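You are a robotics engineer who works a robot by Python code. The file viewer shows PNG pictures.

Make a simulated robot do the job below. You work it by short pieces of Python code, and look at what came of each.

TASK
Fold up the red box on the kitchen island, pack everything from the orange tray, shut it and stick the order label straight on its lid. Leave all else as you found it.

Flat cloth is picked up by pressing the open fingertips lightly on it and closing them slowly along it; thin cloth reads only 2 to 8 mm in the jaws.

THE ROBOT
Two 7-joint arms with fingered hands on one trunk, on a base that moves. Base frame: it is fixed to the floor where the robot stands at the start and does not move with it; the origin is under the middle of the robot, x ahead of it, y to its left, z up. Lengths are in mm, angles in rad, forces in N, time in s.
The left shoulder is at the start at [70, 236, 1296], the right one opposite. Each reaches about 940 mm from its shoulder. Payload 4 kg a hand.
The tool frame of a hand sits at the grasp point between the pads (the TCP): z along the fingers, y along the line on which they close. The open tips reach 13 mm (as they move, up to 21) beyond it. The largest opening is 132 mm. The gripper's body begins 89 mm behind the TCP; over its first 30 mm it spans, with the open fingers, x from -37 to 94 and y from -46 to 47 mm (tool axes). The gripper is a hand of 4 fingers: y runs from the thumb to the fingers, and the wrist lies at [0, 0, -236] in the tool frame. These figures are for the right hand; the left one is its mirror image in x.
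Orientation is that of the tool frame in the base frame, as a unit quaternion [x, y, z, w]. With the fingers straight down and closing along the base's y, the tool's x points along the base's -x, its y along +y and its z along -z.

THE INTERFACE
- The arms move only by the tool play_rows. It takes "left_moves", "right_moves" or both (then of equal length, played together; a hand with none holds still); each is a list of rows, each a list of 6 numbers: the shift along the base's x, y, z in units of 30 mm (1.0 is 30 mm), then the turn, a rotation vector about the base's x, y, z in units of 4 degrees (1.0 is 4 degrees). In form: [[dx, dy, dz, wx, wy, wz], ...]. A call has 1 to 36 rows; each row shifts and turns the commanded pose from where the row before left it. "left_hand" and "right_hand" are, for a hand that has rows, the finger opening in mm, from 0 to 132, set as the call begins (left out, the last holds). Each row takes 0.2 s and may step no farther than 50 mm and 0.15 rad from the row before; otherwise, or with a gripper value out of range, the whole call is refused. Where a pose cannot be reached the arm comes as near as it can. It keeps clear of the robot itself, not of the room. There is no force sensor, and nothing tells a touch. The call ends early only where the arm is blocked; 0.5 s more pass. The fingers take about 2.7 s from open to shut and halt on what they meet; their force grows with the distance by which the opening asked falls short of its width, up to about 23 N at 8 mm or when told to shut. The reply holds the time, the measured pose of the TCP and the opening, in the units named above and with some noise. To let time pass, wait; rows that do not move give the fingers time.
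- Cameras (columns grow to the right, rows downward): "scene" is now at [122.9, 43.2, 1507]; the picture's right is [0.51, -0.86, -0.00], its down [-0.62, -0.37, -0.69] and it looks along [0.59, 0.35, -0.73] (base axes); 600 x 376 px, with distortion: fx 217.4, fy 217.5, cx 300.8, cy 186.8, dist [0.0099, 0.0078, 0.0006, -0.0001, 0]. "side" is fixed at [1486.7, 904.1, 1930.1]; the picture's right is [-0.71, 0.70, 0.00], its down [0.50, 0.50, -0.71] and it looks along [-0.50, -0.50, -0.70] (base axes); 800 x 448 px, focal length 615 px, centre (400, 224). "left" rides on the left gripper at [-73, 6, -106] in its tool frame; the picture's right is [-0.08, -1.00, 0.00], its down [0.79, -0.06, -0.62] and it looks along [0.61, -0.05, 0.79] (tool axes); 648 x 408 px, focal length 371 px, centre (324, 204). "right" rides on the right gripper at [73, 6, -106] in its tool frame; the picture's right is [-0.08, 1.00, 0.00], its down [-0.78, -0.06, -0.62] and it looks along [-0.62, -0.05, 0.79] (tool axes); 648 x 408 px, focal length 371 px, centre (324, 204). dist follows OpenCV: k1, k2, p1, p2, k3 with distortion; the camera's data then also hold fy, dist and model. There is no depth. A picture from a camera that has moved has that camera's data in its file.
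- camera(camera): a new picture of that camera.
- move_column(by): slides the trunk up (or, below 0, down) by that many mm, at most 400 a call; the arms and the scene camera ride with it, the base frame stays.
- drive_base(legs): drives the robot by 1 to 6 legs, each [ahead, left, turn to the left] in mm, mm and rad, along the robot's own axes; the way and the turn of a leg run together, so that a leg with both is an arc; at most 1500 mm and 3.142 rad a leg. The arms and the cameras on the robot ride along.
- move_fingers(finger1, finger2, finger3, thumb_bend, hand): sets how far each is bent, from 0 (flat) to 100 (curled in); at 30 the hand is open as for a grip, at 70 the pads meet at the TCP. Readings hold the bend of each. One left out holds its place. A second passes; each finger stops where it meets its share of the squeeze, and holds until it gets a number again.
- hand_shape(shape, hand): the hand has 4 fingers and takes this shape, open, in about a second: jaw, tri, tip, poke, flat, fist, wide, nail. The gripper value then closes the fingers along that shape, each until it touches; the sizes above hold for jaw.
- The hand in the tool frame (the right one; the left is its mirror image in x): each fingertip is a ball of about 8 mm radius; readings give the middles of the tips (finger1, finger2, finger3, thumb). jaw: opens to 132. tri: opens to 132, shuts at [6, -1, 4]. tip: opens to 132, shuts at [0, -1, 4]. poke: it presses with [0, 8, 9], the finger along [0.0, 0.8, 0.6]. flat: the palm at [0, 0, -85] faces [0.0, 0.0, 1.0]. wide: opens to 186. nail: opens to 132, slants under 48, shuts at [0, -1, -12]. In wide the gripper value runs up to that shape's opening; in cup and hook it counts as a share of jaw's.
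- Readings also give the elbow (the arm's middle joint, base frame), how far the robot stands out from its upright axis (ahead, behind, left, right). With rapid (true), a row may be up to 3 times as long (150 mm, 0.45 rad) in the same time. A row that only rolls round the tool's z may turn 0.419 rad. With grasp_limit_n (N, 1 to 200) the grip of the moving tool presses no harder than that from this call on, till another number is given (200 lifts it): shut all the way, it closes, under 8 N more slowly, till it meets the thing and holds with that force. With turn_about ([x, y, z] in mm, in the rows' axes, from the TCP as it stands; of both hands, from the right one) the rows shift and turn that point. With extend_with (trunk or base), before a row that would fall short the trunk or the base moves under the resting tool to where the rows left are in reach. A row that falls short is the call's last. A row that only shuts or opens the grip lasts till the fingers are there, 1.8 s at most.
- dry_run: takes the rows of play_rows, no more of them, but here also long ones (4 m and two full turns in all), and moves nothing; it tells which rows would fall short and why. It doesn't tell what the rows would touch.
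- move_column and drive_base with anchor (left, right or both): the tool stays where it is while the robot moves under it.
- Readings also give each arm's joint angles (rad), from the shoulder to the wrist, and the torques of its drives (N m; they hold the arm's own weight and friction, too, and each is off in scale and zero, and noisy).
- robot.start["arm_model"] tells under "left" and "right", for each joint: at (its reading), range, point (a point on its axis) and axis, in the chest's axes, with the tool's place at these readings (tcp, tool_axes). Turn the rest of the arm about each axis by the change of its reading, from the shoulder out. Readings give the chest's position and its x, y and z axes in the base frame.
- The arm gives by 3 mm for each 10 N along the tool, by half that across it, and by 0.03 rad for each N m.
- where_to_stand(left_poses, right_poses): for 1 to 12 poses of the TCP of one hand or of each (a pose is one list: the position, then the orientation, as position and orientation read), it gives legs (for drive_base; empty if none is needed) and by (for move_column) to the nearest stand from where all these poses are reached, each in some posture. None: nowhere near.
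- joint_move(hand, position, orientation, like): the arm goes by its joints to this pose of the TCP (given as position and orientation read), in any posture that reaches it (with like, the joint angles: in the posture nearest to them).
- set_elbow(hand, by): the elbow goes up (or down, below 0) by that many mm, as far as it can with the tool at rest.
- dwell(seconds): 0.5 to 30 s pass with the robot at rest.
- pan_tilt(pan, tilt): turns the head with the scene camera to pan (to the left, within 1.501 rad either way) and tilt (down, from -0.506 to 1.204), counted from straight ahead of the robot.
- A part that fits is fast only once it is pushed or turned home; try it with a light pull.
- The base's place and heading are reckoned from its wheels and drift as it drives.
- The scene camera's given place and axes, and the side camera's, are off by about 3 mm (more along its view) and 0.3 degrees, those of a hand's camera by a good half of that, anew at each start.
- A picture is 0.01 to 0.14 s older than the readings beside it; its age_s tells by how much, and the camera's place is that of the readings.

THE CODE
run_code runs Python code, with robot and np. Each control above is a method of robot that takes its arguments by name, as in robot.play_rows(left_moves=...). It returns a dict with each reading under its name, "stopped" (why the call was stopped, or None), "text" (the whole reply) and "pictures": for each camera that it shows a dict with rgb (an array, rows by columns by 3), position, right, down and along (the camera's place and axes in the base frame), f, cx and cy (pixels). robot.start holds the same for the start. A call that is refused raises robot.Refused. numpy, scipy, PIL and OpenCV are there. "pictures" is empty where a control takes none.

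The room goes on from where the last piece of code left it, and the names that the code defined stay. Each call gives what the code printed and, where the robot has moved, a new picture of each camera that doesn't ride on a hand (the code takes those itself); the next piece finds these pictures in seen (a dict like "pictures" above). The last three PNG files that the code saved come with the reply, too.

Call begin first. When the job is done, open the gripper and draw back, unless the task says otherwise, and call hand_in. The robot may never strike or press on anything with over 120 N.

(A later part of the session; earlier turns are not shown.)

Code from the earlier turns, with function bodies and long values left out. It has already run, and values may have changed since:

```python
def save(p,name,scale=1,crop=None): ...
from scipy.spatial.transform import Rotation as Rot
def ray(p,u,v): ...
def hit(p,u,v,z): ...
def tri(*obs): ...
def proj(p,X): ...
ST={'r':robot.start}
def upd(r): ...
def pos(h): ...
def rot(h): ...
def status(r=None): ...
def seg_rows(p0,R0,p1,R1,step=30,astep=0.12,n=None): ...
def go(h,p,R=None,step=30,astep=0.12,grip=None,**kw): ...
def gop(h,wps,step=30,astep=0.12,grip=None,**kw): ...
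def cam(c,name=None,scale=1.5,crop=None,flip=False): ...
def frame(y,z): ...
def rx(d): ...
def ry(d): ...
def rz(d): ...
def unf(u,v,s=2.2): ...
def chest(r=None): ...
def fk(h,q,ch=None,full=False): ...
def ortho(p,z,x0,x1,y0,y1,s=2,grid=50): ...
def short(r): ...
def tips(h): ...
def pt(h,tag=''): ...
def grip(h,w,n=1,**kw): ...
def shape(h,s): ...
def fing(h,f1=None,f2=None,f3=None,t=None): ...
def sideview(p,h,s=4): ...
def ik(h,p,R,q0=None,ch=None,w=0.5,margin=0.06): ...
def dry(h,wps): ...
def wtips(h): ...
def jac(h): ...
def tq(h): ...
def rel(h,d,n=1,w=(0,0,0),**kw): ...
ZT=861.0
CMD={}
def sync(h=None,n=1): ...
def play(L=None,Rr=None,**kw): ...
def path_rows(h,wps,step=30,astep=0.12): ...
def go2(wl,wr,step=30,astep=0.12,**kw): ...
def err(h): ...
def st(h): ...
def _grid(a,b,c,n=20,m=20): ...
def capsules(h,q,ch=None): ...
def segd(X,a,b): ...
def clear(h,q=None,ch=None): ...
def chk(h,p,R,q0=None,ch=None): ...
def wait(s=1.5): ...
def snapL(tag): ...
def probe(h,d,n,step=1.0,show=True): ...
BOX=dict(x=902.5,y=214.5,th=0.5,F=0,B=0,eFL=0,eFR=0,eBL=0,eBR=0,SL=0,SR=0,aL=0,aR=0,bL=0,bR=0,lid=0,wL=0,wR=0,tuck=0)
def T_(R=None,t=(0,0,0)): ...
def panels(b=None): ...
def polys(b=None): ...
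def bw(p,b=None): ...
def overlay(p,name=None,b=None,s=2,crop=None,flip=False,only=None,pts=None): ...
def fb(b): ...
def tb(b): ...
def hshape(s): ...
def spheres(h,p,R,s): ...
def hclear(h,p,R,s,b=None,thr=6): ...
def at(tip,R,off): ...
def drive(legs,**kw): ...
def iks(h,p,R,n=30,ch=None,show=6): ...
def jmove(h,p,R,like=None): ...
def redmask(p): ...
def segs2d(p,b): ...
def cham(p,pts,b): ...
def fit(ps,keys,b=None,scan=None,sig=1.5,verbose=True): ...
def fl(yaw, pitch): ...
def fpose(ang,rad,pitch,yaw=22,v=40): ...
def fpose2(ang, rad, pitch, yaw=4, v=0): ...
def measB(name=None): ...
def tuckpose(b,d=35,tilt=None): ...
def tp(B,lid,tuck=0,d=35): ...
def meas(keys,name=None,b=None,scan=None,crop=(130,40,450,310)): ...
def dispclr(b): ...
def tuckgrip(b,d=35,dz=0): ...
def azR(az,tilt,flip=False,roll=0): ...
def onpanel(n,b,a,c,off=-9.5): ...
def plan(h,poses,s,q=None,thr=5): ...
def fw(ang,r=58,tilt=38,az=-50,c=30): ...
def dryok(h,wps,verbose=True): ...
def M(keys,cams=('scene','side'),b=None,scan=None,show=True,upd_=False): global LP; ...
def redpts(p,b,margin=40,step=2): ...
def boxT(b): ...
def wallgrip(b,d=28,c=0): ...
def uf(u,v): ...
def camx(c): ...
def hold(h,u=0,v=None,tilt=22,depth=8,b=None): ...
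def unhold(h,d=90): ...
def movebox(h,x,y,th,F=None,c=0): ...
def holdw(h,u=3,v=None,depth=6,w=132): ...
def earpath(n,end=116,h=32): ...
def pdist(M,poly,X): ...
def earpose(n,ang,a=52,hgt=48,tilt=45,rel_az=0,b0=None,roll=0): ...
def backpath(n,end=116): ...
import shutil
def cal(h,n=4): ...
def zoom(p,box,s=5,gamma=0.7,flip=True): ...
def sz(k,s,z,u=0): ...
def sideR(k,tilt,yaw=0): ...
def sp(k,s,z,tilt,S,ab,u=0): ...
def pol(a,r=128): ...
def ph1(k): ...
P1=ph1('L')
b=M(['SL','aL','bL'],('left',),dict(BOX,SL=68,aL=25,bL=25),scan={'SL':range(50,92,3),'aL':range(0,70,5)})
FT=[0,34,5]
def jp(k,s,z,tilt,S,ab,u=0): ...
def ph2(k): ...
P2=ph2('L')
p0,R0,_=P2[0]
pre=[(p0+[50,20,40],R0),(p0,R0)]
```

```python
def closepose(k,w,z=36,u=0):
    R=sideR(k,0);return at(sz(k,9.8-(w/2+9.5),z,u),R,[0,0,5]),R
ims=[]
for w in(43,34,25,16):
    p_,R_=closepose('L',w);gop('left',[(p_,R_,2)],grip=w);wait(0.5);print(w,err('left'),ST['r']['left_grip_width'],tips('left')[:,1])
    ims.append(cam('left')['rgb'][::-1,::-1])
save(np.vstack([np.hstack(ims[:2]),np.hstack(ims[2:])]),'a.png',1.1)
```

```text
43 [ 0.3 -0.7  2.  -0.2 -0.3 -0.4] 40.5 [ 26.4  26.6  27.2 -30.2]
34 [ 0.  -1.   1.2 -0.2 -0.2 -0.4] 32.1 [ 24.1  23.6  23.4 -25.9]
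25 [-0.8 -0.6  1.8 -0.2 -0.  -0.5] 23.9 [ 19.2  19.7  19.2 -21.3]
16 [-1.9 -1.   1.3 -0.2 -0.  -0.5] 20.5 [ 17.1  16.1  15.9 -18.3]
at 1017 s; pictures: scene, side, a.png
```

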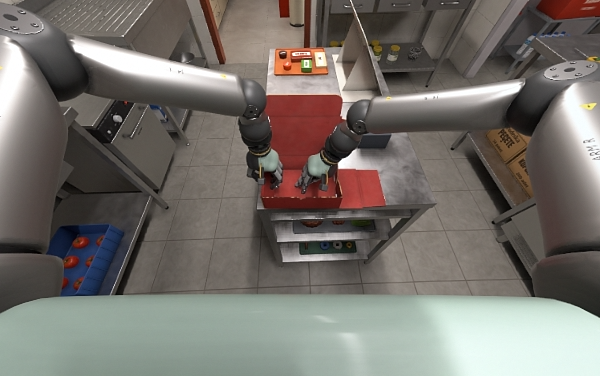

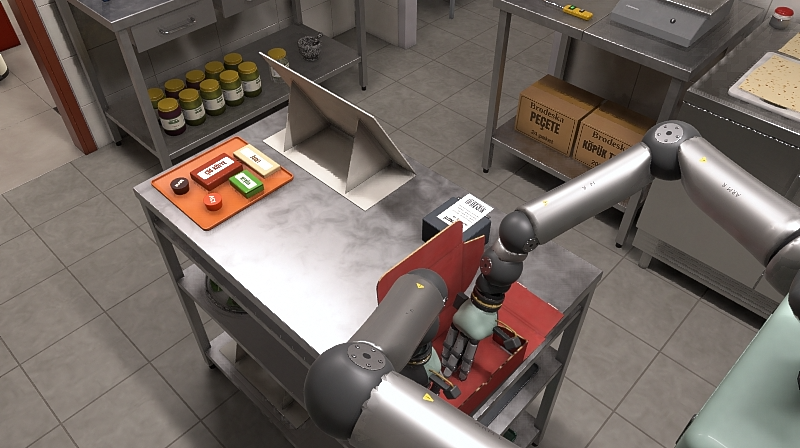

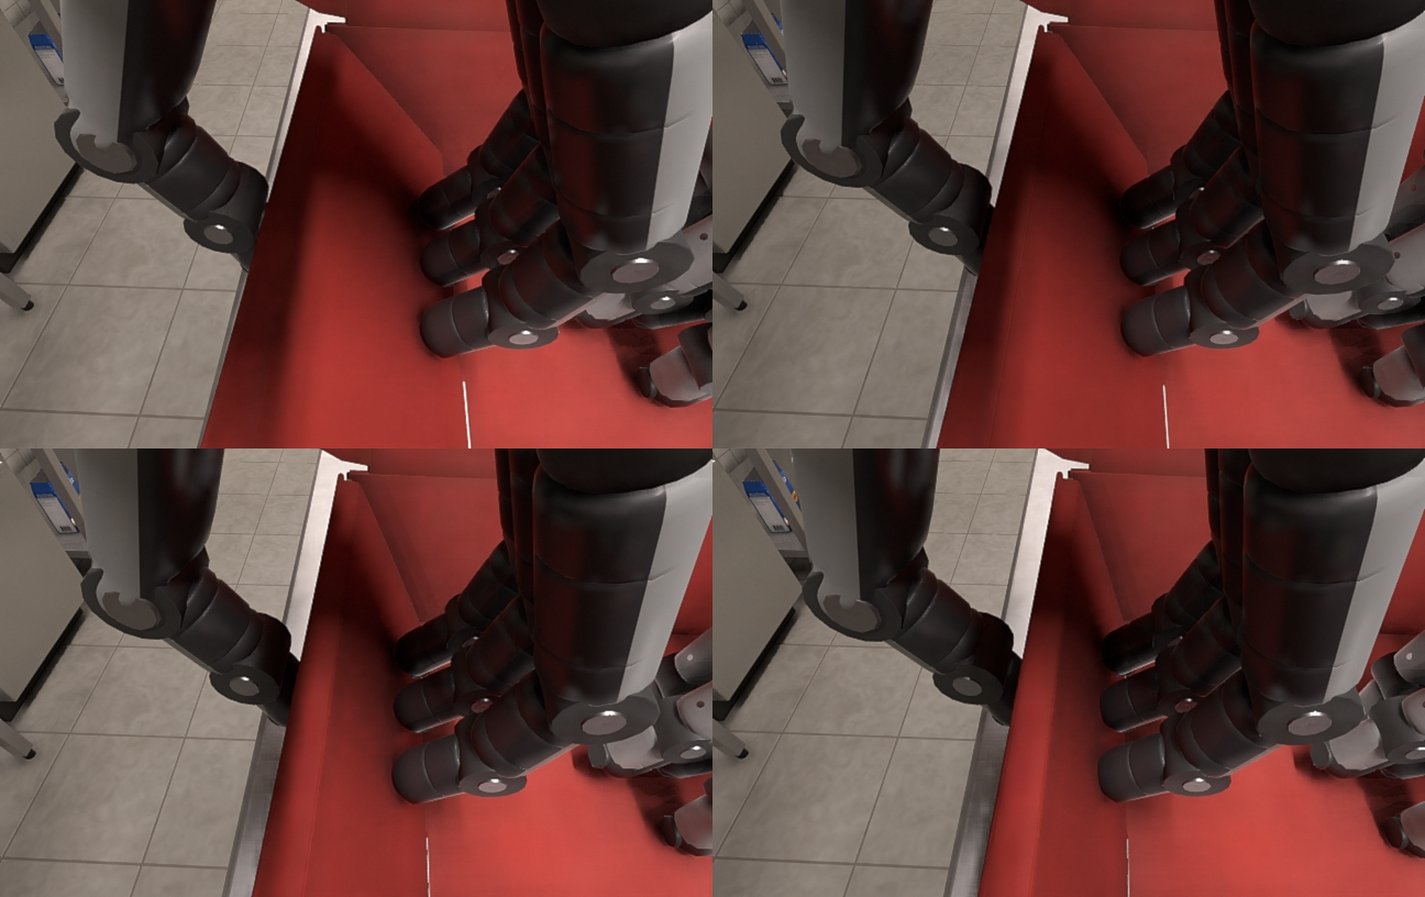

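```python
print(BOX)
status()
```

```text
{'x': 948, 'y': 507.5, 'th': -89, 'F': 89.5, 'B': 81.5, 'eFL': 89, 'eFR': 91, 'eBL': 92.5, 'eBR': 90.5, 'SL': 67, 'SR': 0, 'aL': 40, 'aR': 0, 'bL': 24, 'bR': 0, 'lid': 0, 'wL': 0, 'wR': 0, 'tuck': 0, 'dz': 1.2}
left [1061.4, 508.5, 904.8] y [-1.0, -0.01, 0.0] z [0.0, -0.0, -1.0] w 20.5 jaw q [1.785, 0.351, -2.14, 1.688, -1.058, 0.14, 1.319] elb [1282.0, 634.7, 1350.8]
right [930.0, 506.2, 878.6] y [0.92, 0.02, 0.39] z [0.39, 0.0, -0.92] w 0.0 flat q [1.611, 0.461, -2.04, 1.665, -0.744, 0.136, 1.211] elb [584.3, 636.2, 1291.6]
t 1016.7 stopped None base [949.5, 1033.2, -1.565] trunk [-777.0, 163.0]
at 1017 s; pictures: none, as the robot has not moved
```

```python
cam('left','l.png',1.6,flip=True);cam('right','r.png',1.6,flip=True);cam('scene','s.png',3,crop=(150,100,450,330))
print(ST['r'].keys()); print(wtips('left'))
```

```text
dict_keys(['stopped', 'text', 'time_s', 'left_position', 'left_orientation', 'left_grip_width', 'left_shape', 'left_bend', 'left_fingertips', 'left_joint angles', 'left_joint torques', 'left_elbow', 'right_position', 'right_orientation', 'right_grip_width', 'right_shape', 'right_bend', 'right_fingertips', 'right_joint angles', 'right_joint torques', 'right_elbow', 'trunk travel left (down, up)', 'robot x, y, heading', 'stands out', 'chest position', 'chest axes', 'head pan, tilt', 'pictures'])
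[[1044.1  531.6  899.7]
 [1045.3  508.   899.6]
 [1045.7  485.4  901.2]
 [1079.7  508.2  901.7]]
at 1017 s; pictures: l.png, r.png, s.png
```

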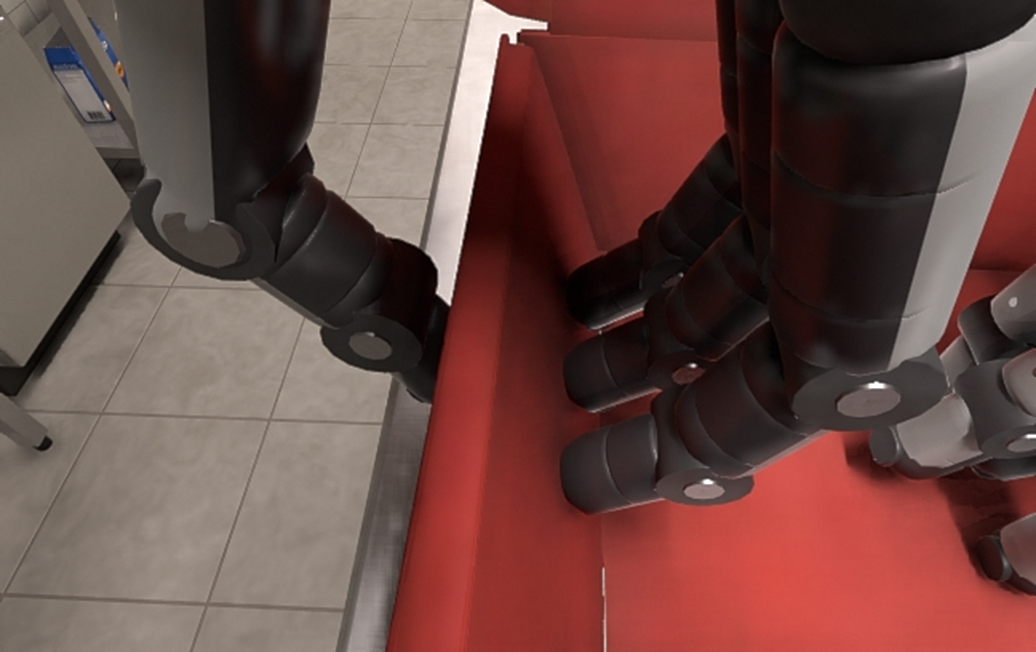

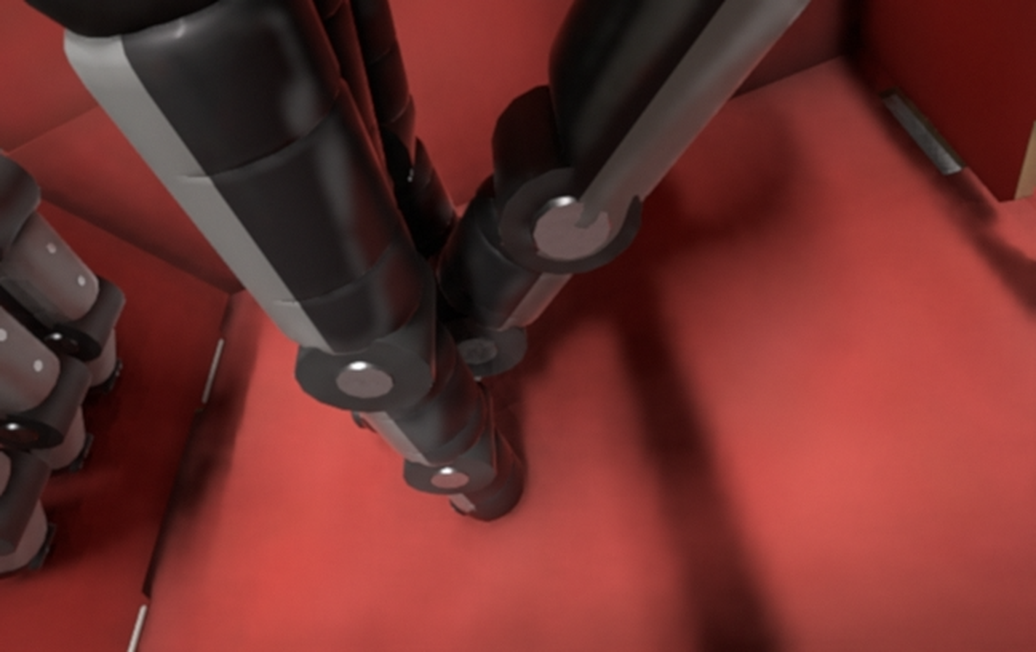

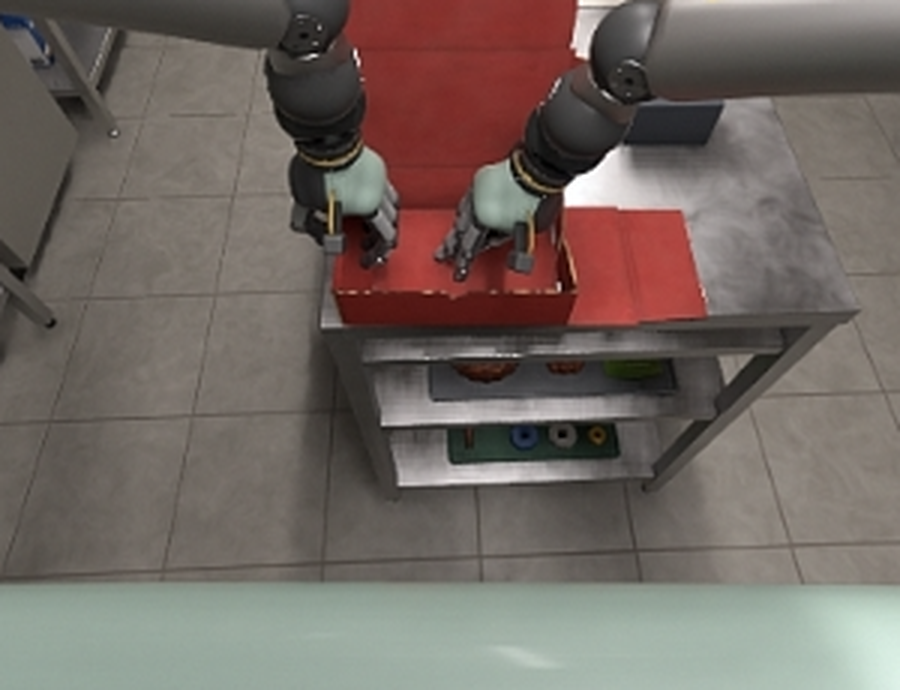

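```python
p,R=closepose('L',13,z=34);go('left',p,R,step=3,grip=6);wait(1.5);st('left');print(wtips('left'))
cam('right','r.png',1.6,flip=True);cam('left','l.png',1.6,flip=True)
```

```text
left [1062.4  508.3  902.6] err [-2.4 -1.2  1.1 -0.2  0.2 -0.4] w 20.4 q [1.78, 0.35, -2.14, 1.69, -1.06, 0.14, 1.31] elb [1281.4, 637.2, 1351.6] tips [[1045.9, 530.6, 898.0], [1046.9, 508.0, 898.9], [1046.7, 485.1, 899.0], [1079.5, 509.2, 900.1]]
[[1045.9  530.6  898. ]
 [1046.9  508.   898.9]
 [1046.7  485.1  899. ]
 [1079.5  509.2  900.1]]
at 1019 s; pictures: scene, side, r.png, l.png
```

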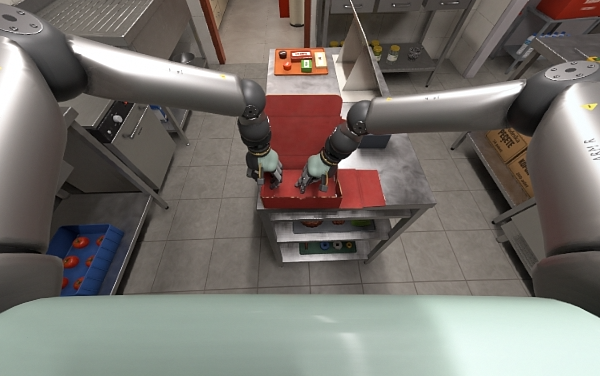

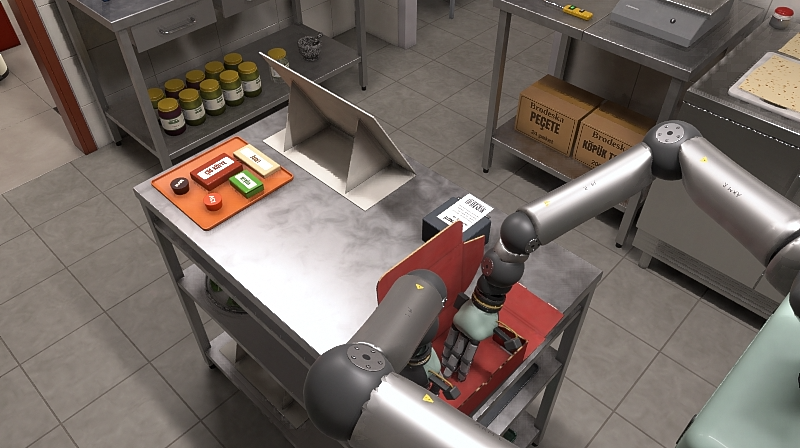

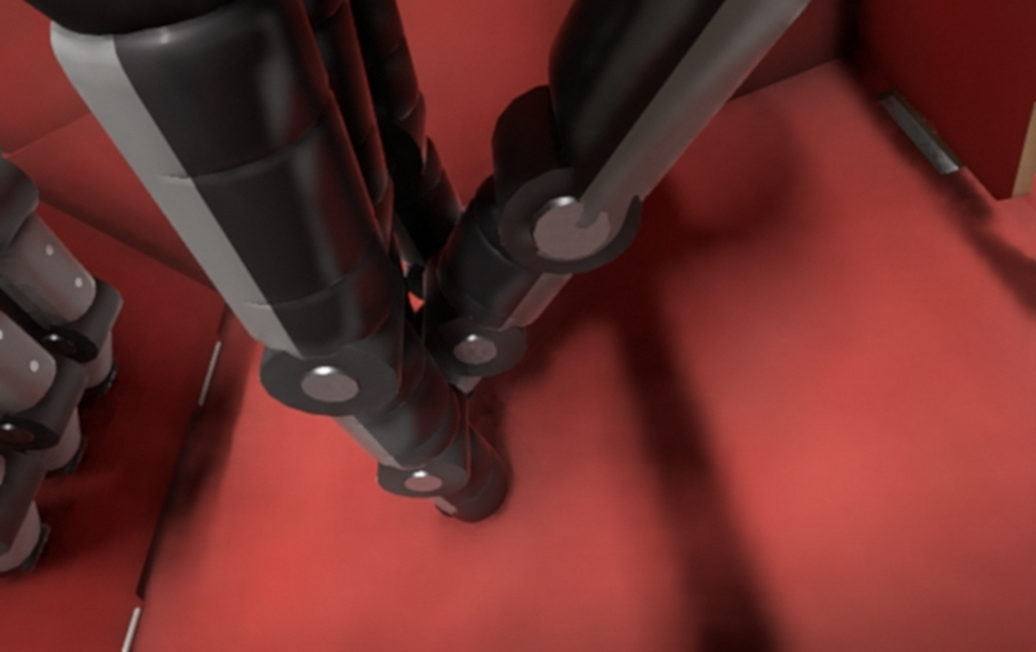

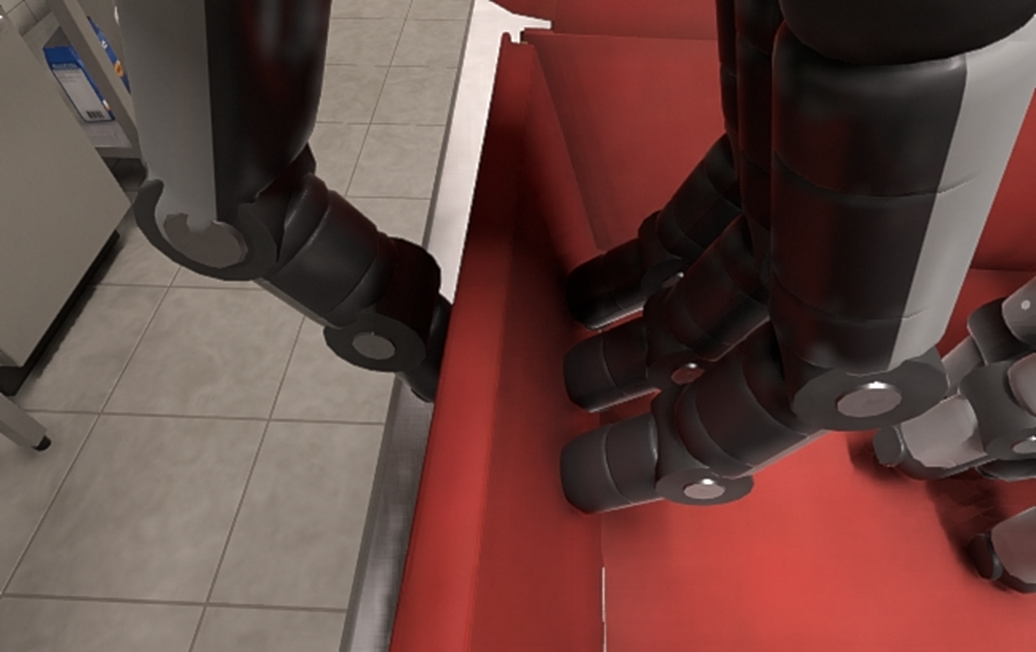

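```python
pr=camx('right');pl=camx('left')
def tob(P,b=None):
    b=b or BOX;P=np.asarray(P,float);d=P[:2]-[b['x'],b['y']];t=np.radians(b['th'])
    return np.round([d@[np.cos(t),np.sin(t)],d@[-np.sin(t),np.cos(t)],P[2]-ZT],1)
def uf16(u,v): return 648-u/1.6,408-v/1.6
for q in [(222,341),(202,404),(138,608),(128,648),(232,292)]:
    print('r',q,tob(hit(pr,*uf16(*q),865)))
for q in [(604,568),(605,648)]:
    print('l',q,tob(hit(pl,*uf16(*q),865)))
cam('right','r.png',5,crop=(460,0,648,250),flip=True)
cam('left','l.png',5,crop=(240,230,400,408),flip=True)
```

```text
r (222, 341) [60.9 96.2  4. ]
r (202, 404) [35.5 96.6  4. ]
r (138, 608) [-25.4  97.5   4. ]
r (128, 648) [-34.7  96.7   4. ]
r (232, 292) [85.  98.7  4. ]
l (604, 568) [-30.4  93.7   4. ]
l (605, 648) [-46.9  93.8   4. ]
at 1019 s; pictures: r.png, l.png
```

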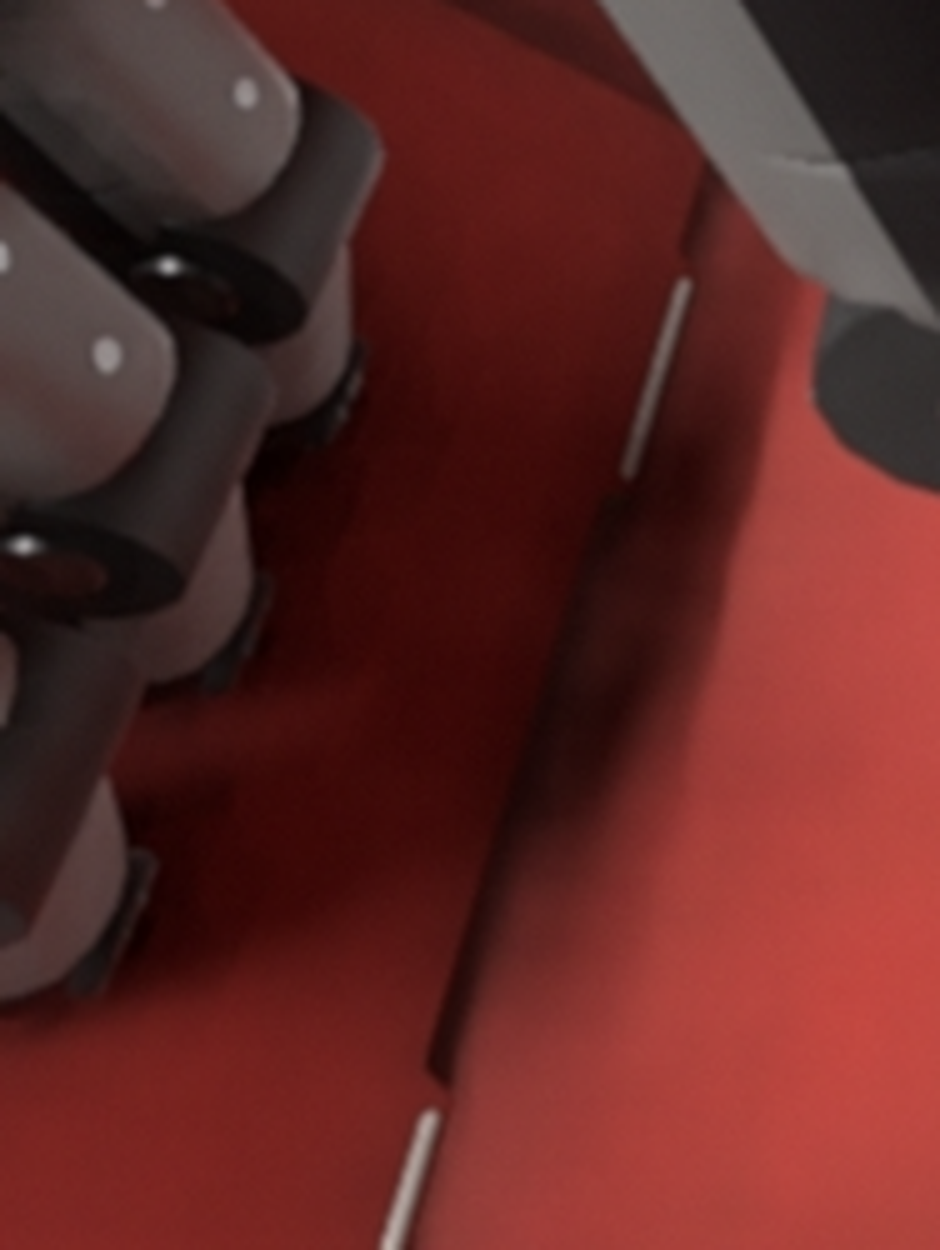

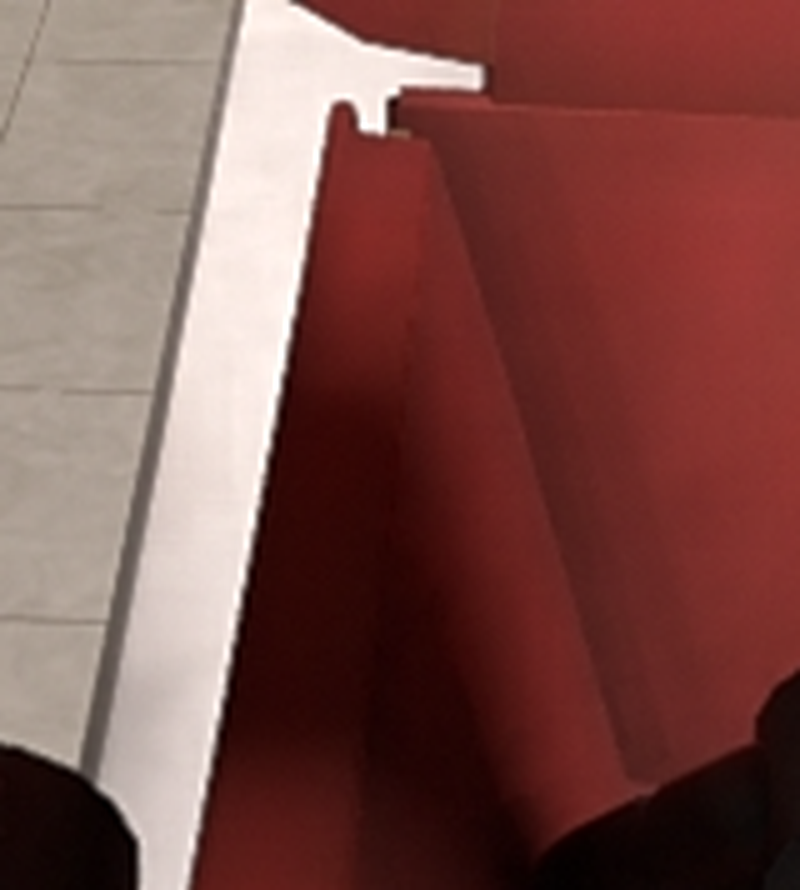

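```python
def rollabout(h,P,axis,deg,**kw):
    p,R=CMD[h];Q=Rot.from_rotvec(np.array(axis,float)/np.linalg.norm(axis)*np.radians(deg))
    return go(h,P+Q.apply(p-P),Q*R,step=5,astep=0.035,**kw)
try: Rot
except NameError:
    from scipy.spatial.transform import Rotation as Rot
P=np.array([1071.5,508.5,900.])
for i in range(3):
    rollabout('left',P,[0,1,0],4,grip=0);wait(0.7);st('left')
cam('right','r.png',1.6,flip=True);cam('left','l.png',1.6,flip=True)
```

```text
left [1062.6  509.3  903.5] err [-2.3 -0.2  1.5 -0.3 -0.2 -0.3] w 19.9 q [1.78, 0.42, -2.13, 1.71, -1.01, 0.14, 1.28] elb [1303.1, 642.8, 1347.1] tips [[1045.1, 531.7, 900.0], [1046.3, 509.6, 899.5], [1046.8, 486.1, 901.0], [1078.6, 509.1, 900.4]]
left [1066.1  508.   903.4] err [ 1.  -1.5  1.  -0.2 -0.1 -0.3] w 18.4 q [1.76, 0.48, -2.12, 1.73, -0.96, 0.14, 1.25] elb [1320.2, 650.7, 1339.4] tips [[1048.9, 531.0, 900.0], [1049.5, 508.3, 900.5], [1050.3, 484.9, 901.9], [1080.2, 507.9, 899.2]]
left [1065.6  509.5  903.5] err [ 0.4 -0.   0.6 -0.3 -0.5 -0.2] w 17.0 q [1.75, 0.53, -2.11, 1.75, -0.92, 0.15, 1.21] elb [1340.9, 656.8, 1334.8] tips [[1049.7, 532.1, 903.0], [1049.8, 509.3, 902.3], [1051.2, 486.3, 902.5], [1079.0, 510.0, 898.4]]
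at 1024 s; pictures: scene, side, r.png, l.png
```

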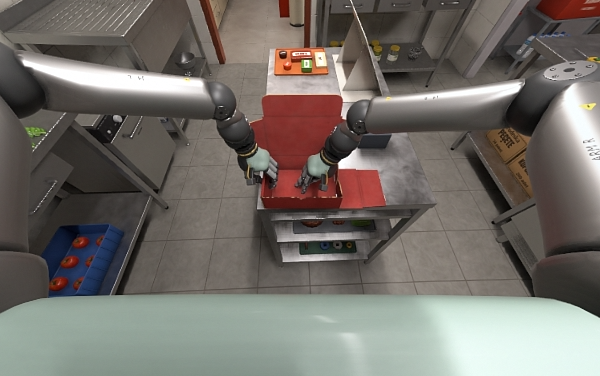

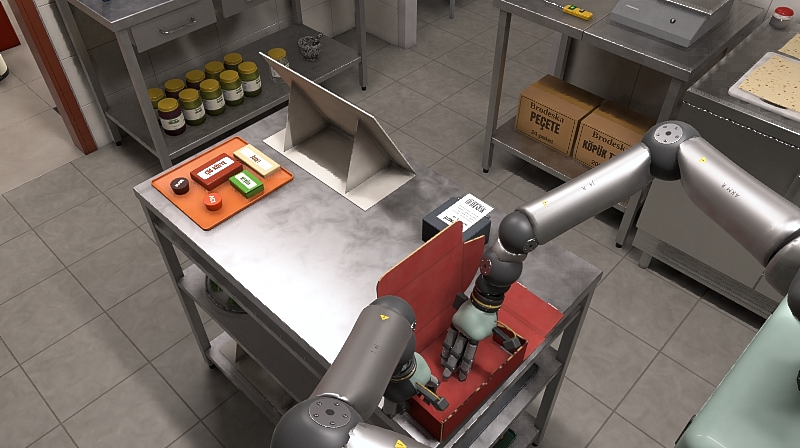

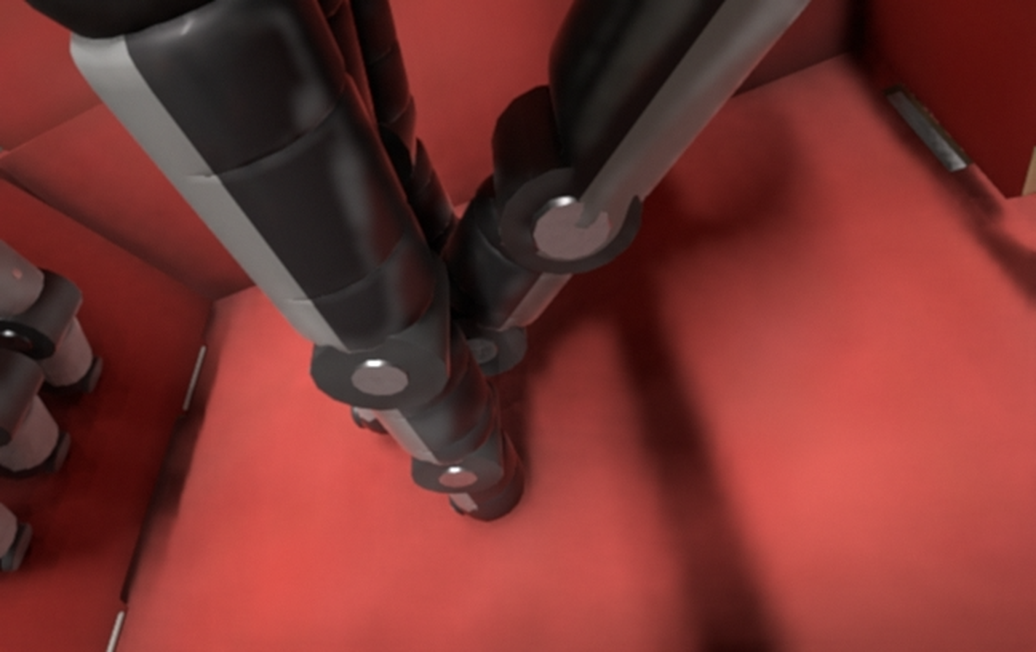

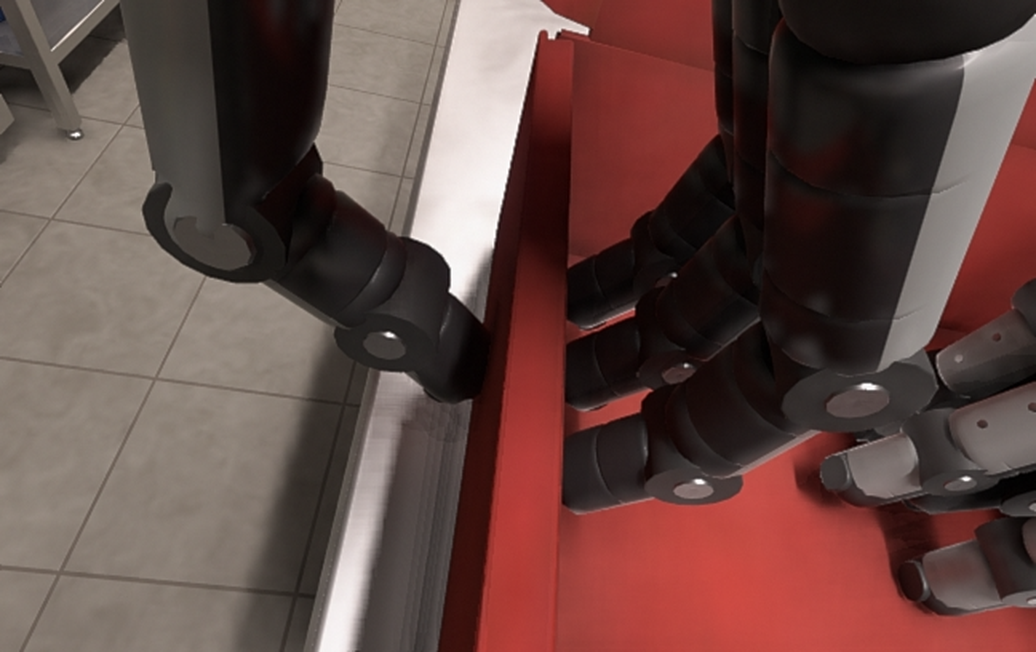

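```python
for i in range(3):
    rollabout('left',P,[0,1,0],4,grip=0);wait(0.7);st('left')
    if ST['r']['left_grip_width']<10: break
cam('right','r.png',1.6,flip=True);cam('left','l.png',1.6,flip=True)
```

```text
left [1065.9  507.5  903.4] err [ 0.4 -2.   0.1 -0.4 -0.4 -0.4] w 16.1 q [1.73, 0.59, -2.1, 1.75, -0.87, 0.16, 1.17] elb [1356.9, 667.4, 1329.5] tips [[1050.9, 530.1, 903.0], [1053.0, 507.7, 902.6], [1052.0, 484.2, 902.9], [1079.0, 507.9, 897.4]]
left [1068.3  508.3  904. ] err [ 2.6 -1.2  0.3 -0.2 -0.5 -0.4] w 15.5 q [1.71, 0.64, -2.09, 1.76, -0.82, 0.19, 1.13] elb [1373.7, 675.7, 1321.0] tips [[1054.4, 531.7, 904.1], [1056.1, 508.6, 904.9], [1056.2, 485.7, 903.7], [1080.8, 508.2, 898.3]]
left [1068.6  508.1  904. ] err [ 2.6 -1.4 -0.1  0.1 -0.5 -0.3] w 13.9 q [1.68, 0.68, -2.09, 1.75, -0.76, 0.21, 1.09] elb [1383.9, 683.0, 1320.4] tips [[1058.4, 531.7, 904.8], [1057.6, 508.5, 905.0], [1058.1, 484.9, 905.0], [1079.3, 508.3, 897.9]]
at 1029 s; pictures: scene, side, r.png, l.png
```

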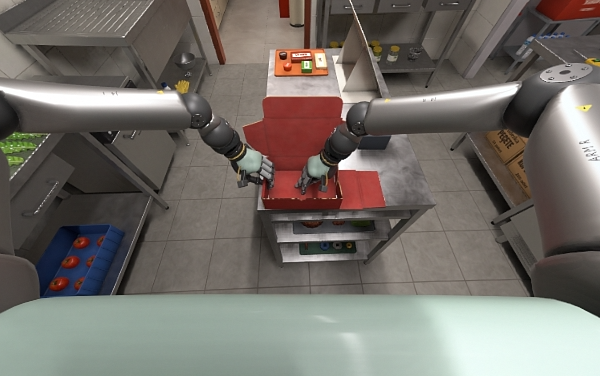

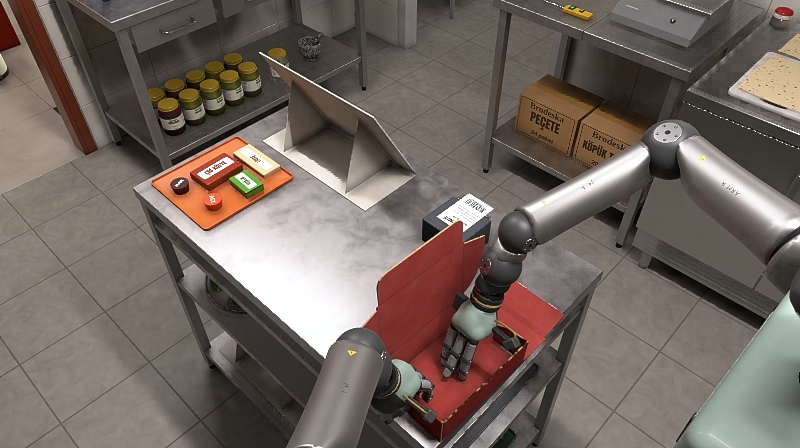

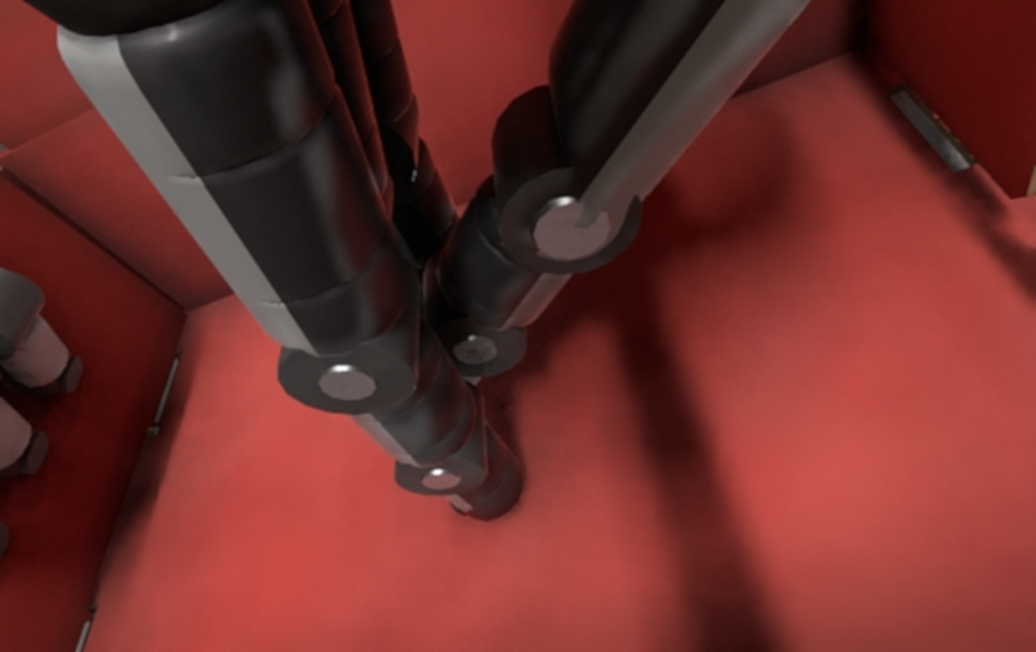

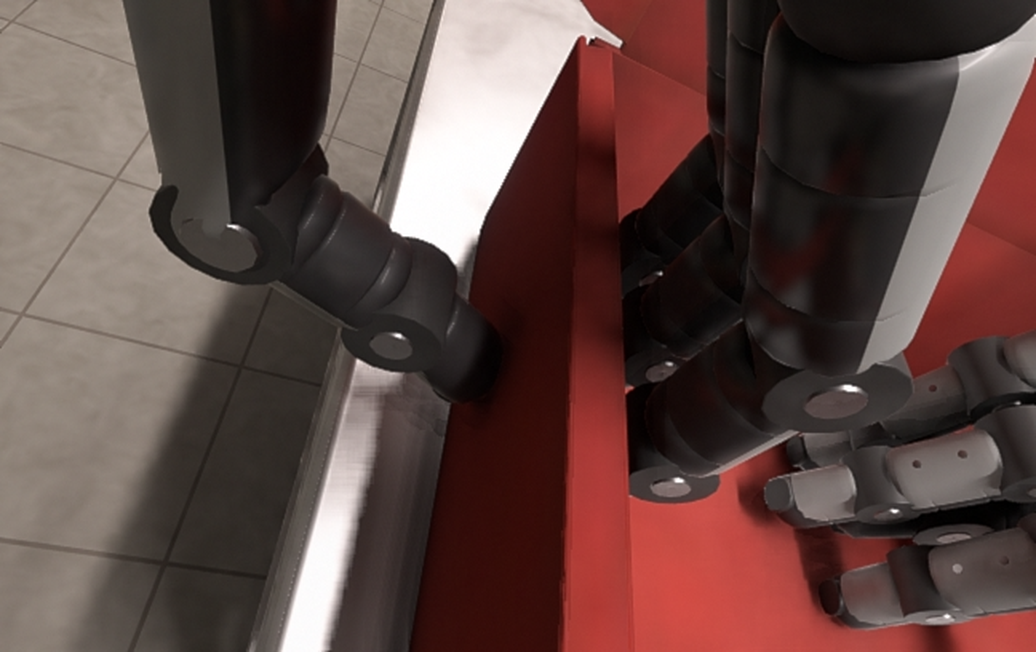

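```python
pr=camx('right')
for q in [(178,360),(156,425),(88,622),(186,310)]:
    print('r',q,tob(hit(pr,*uf16(*q),865)))
print('right slot',tob(hit(pr,*uf16(893,92),865)),tob(hit(pr,*uf16(955,170),865)))
save(zoom(pr,(30,180,150,408),s=6,gamma=0.6),'r.png')
```

```text
r (178, 360) [ 58.2 115.6   4. ]
r (156, 425) [ 32.4 115.7   4. ]
r (88, 622) [-26.1 116.4   4. ]
r (186, 310) [ 83.  120.5   4. ]
right slot [  60.3 -117.1    4. ] [  29.3 -116.3    4. ]
at 1029 s; pictures: r.png
```

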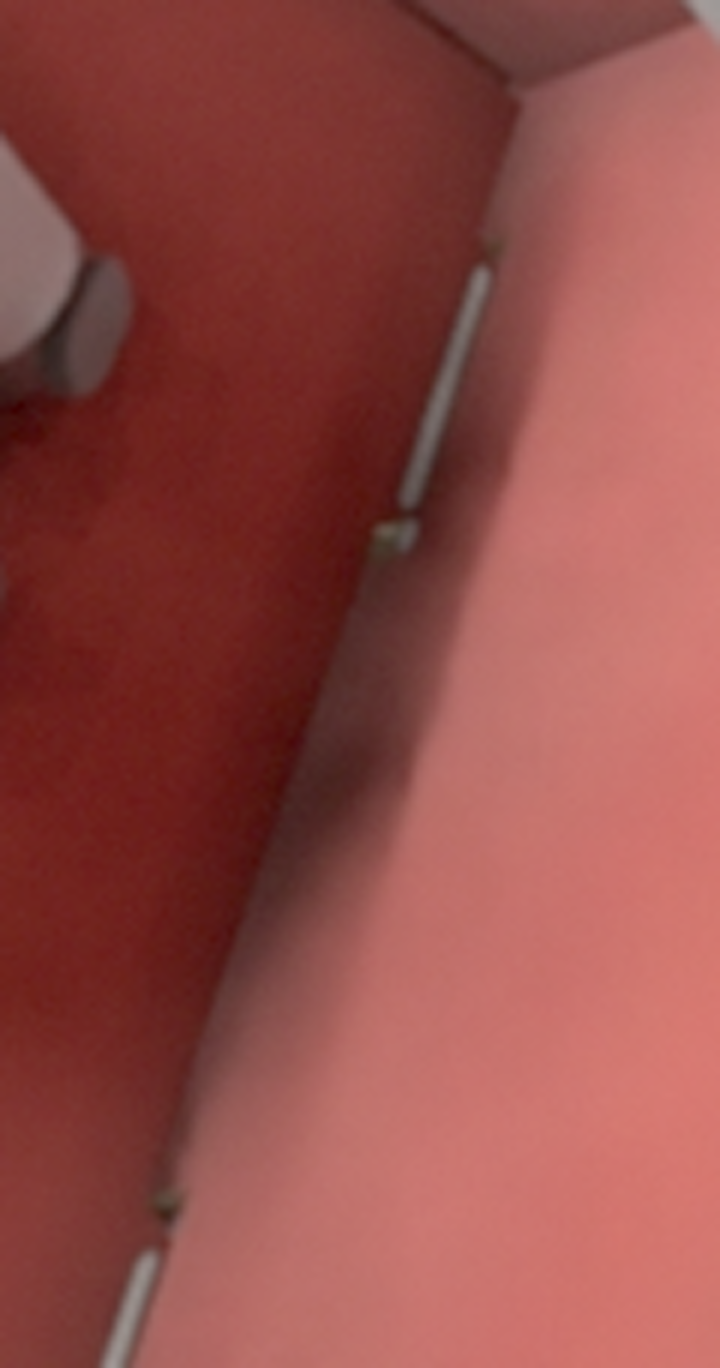

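```python
P=np.array([1070.,508.5,901.])
for i in range(3):
    rollabout('left',P,[0,1,0],-8,grip=0);wait(0.5);st('left')
    pr=camx('right');Z=zoom(pr,(30,180,150,408),s=4,gamma=0.6)
    ZZ=Z if i==0 else np.hstack([ZZ,Z])
save(ZZ,'r.png');cam('left','l.png',1.6,flip=True)
```

```text
left [1067.   508.   903.4] err [ 1.4 -1.5 -0.1 -0.  -0.1 -0.3] w 13.2 q [1.72, 0.59, -2.09, 1.74, -0.86, 0.16, 1.16] elb [1358.7, 667.1, 1329.3] tips [[1056.7, 531.6, 902.8], [1055.9, 508.4, 902.9], [1056.5, 484.8, 903.0], [1078.8, 508.5, 897.8]]
left [1066.1  508.8  903.8] err [ 0.8 -0.7  0.9 -0.2 -0.1 -0.4] w 12.4 q [1.74, 0.48, -2.1, 1.72, -0.97, 0.13, 1.24] elb [1326.5, 649.2, 1344.1] tips [[1056.3, 533.0, 902.2], [1056.7, 509.0, 902.3], [1056.5, 485.4, 903.4], [1078.6, 509.2, 900.0]]
left [1064.7  507.4  902.6] err [-0.4 -2.1  0.4  0.  -0.2 -0.2] w 10.7 q [1.78, 0.35, -2.14, 1.68, -1.06, 0.14, 1.31] elb [1282.3, 635.3, 1350.8] tips [[1055.4, 530.6, 900.1], [1056.2, 507.6, 899.5], [1057.2, 484.3, 899.5], [1077.5, 506.9, 900.2]]
at 1034 s; pictures: scene, side, r.png, l.png
```

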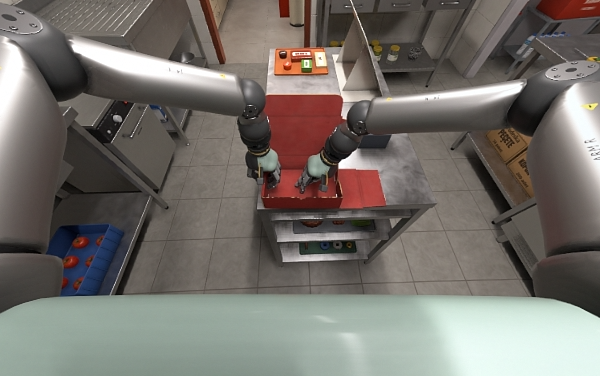

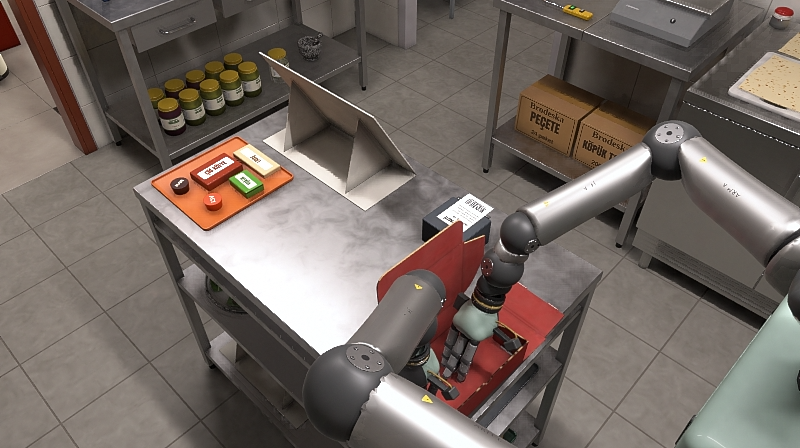

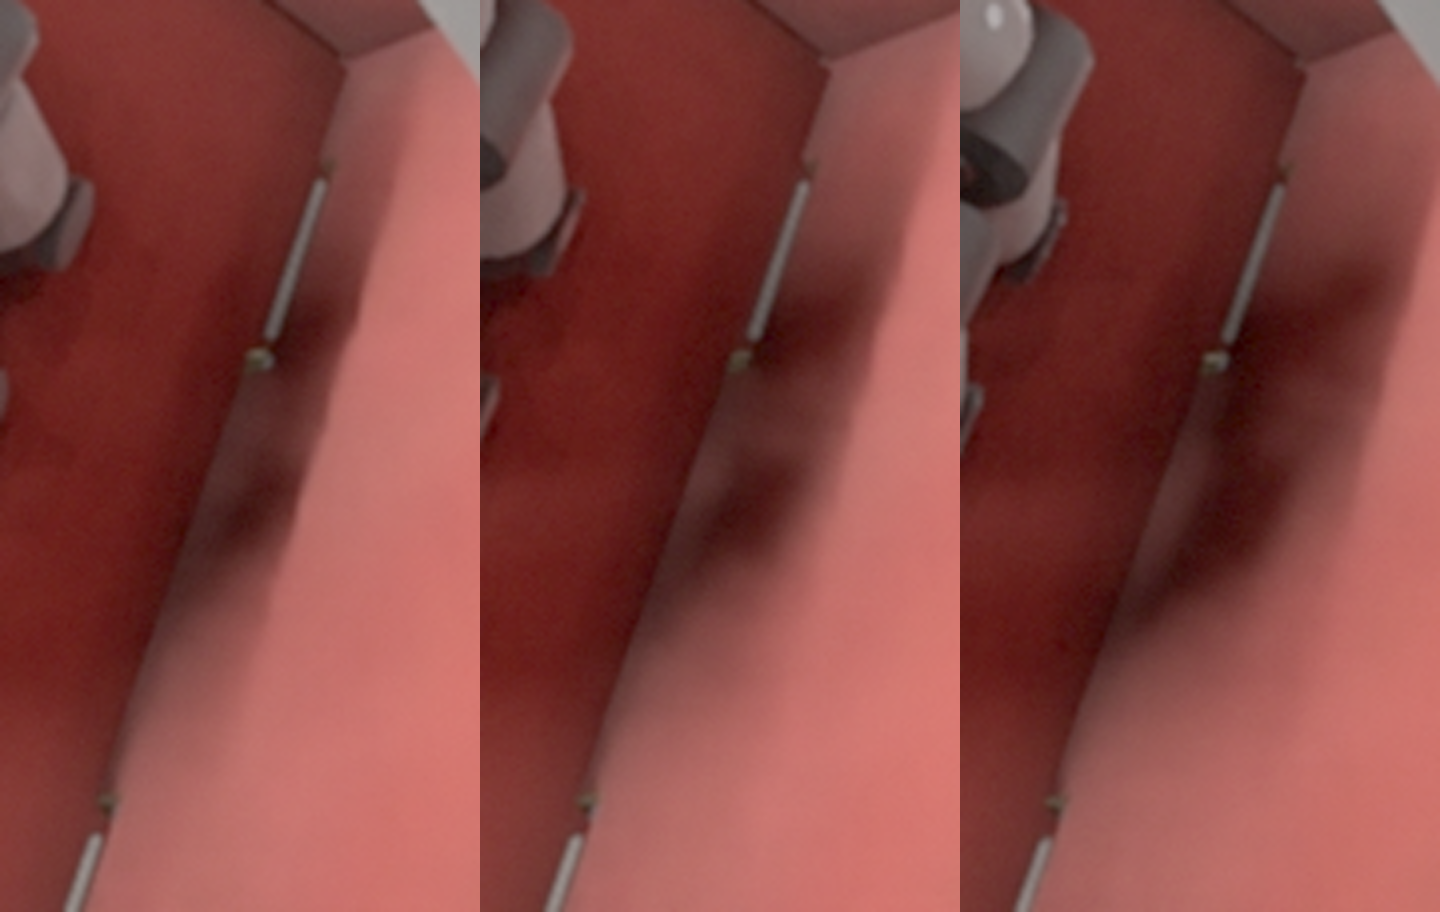

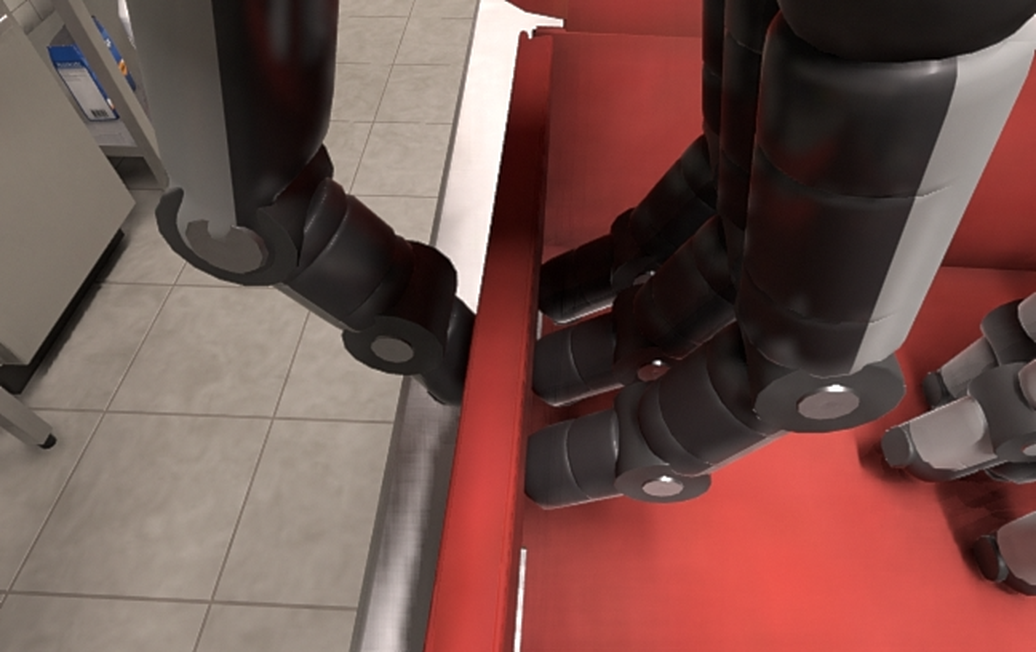

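```python
wait(20)
grip('left',50,8);wait(2);st('left')
pr=camx('right');save(zoom(pr,(0,120,200,408),s=4,gamma=0.6),'r.png');cam('left','l.png',1.6,flip=True)
```

```text
left [1063.1  507.8  902.4] err [-2.  -1.7  0.2  0.1 -0.2 -0.2] w 49.6 q [1.78, 0.35, -2.14, 1.68, -1.06, 0.14, 1.32] elb [1283.2, 636.7, 1347.1] tips [[1029.2, 530.8, 897.6], [1031.1, 508.1, 897.7], [1031.1, 484.5, 897.0], [1096.6, 508.4, 899.2]]
at 1059 s; pictures: scene, side, r.png, l.png
```

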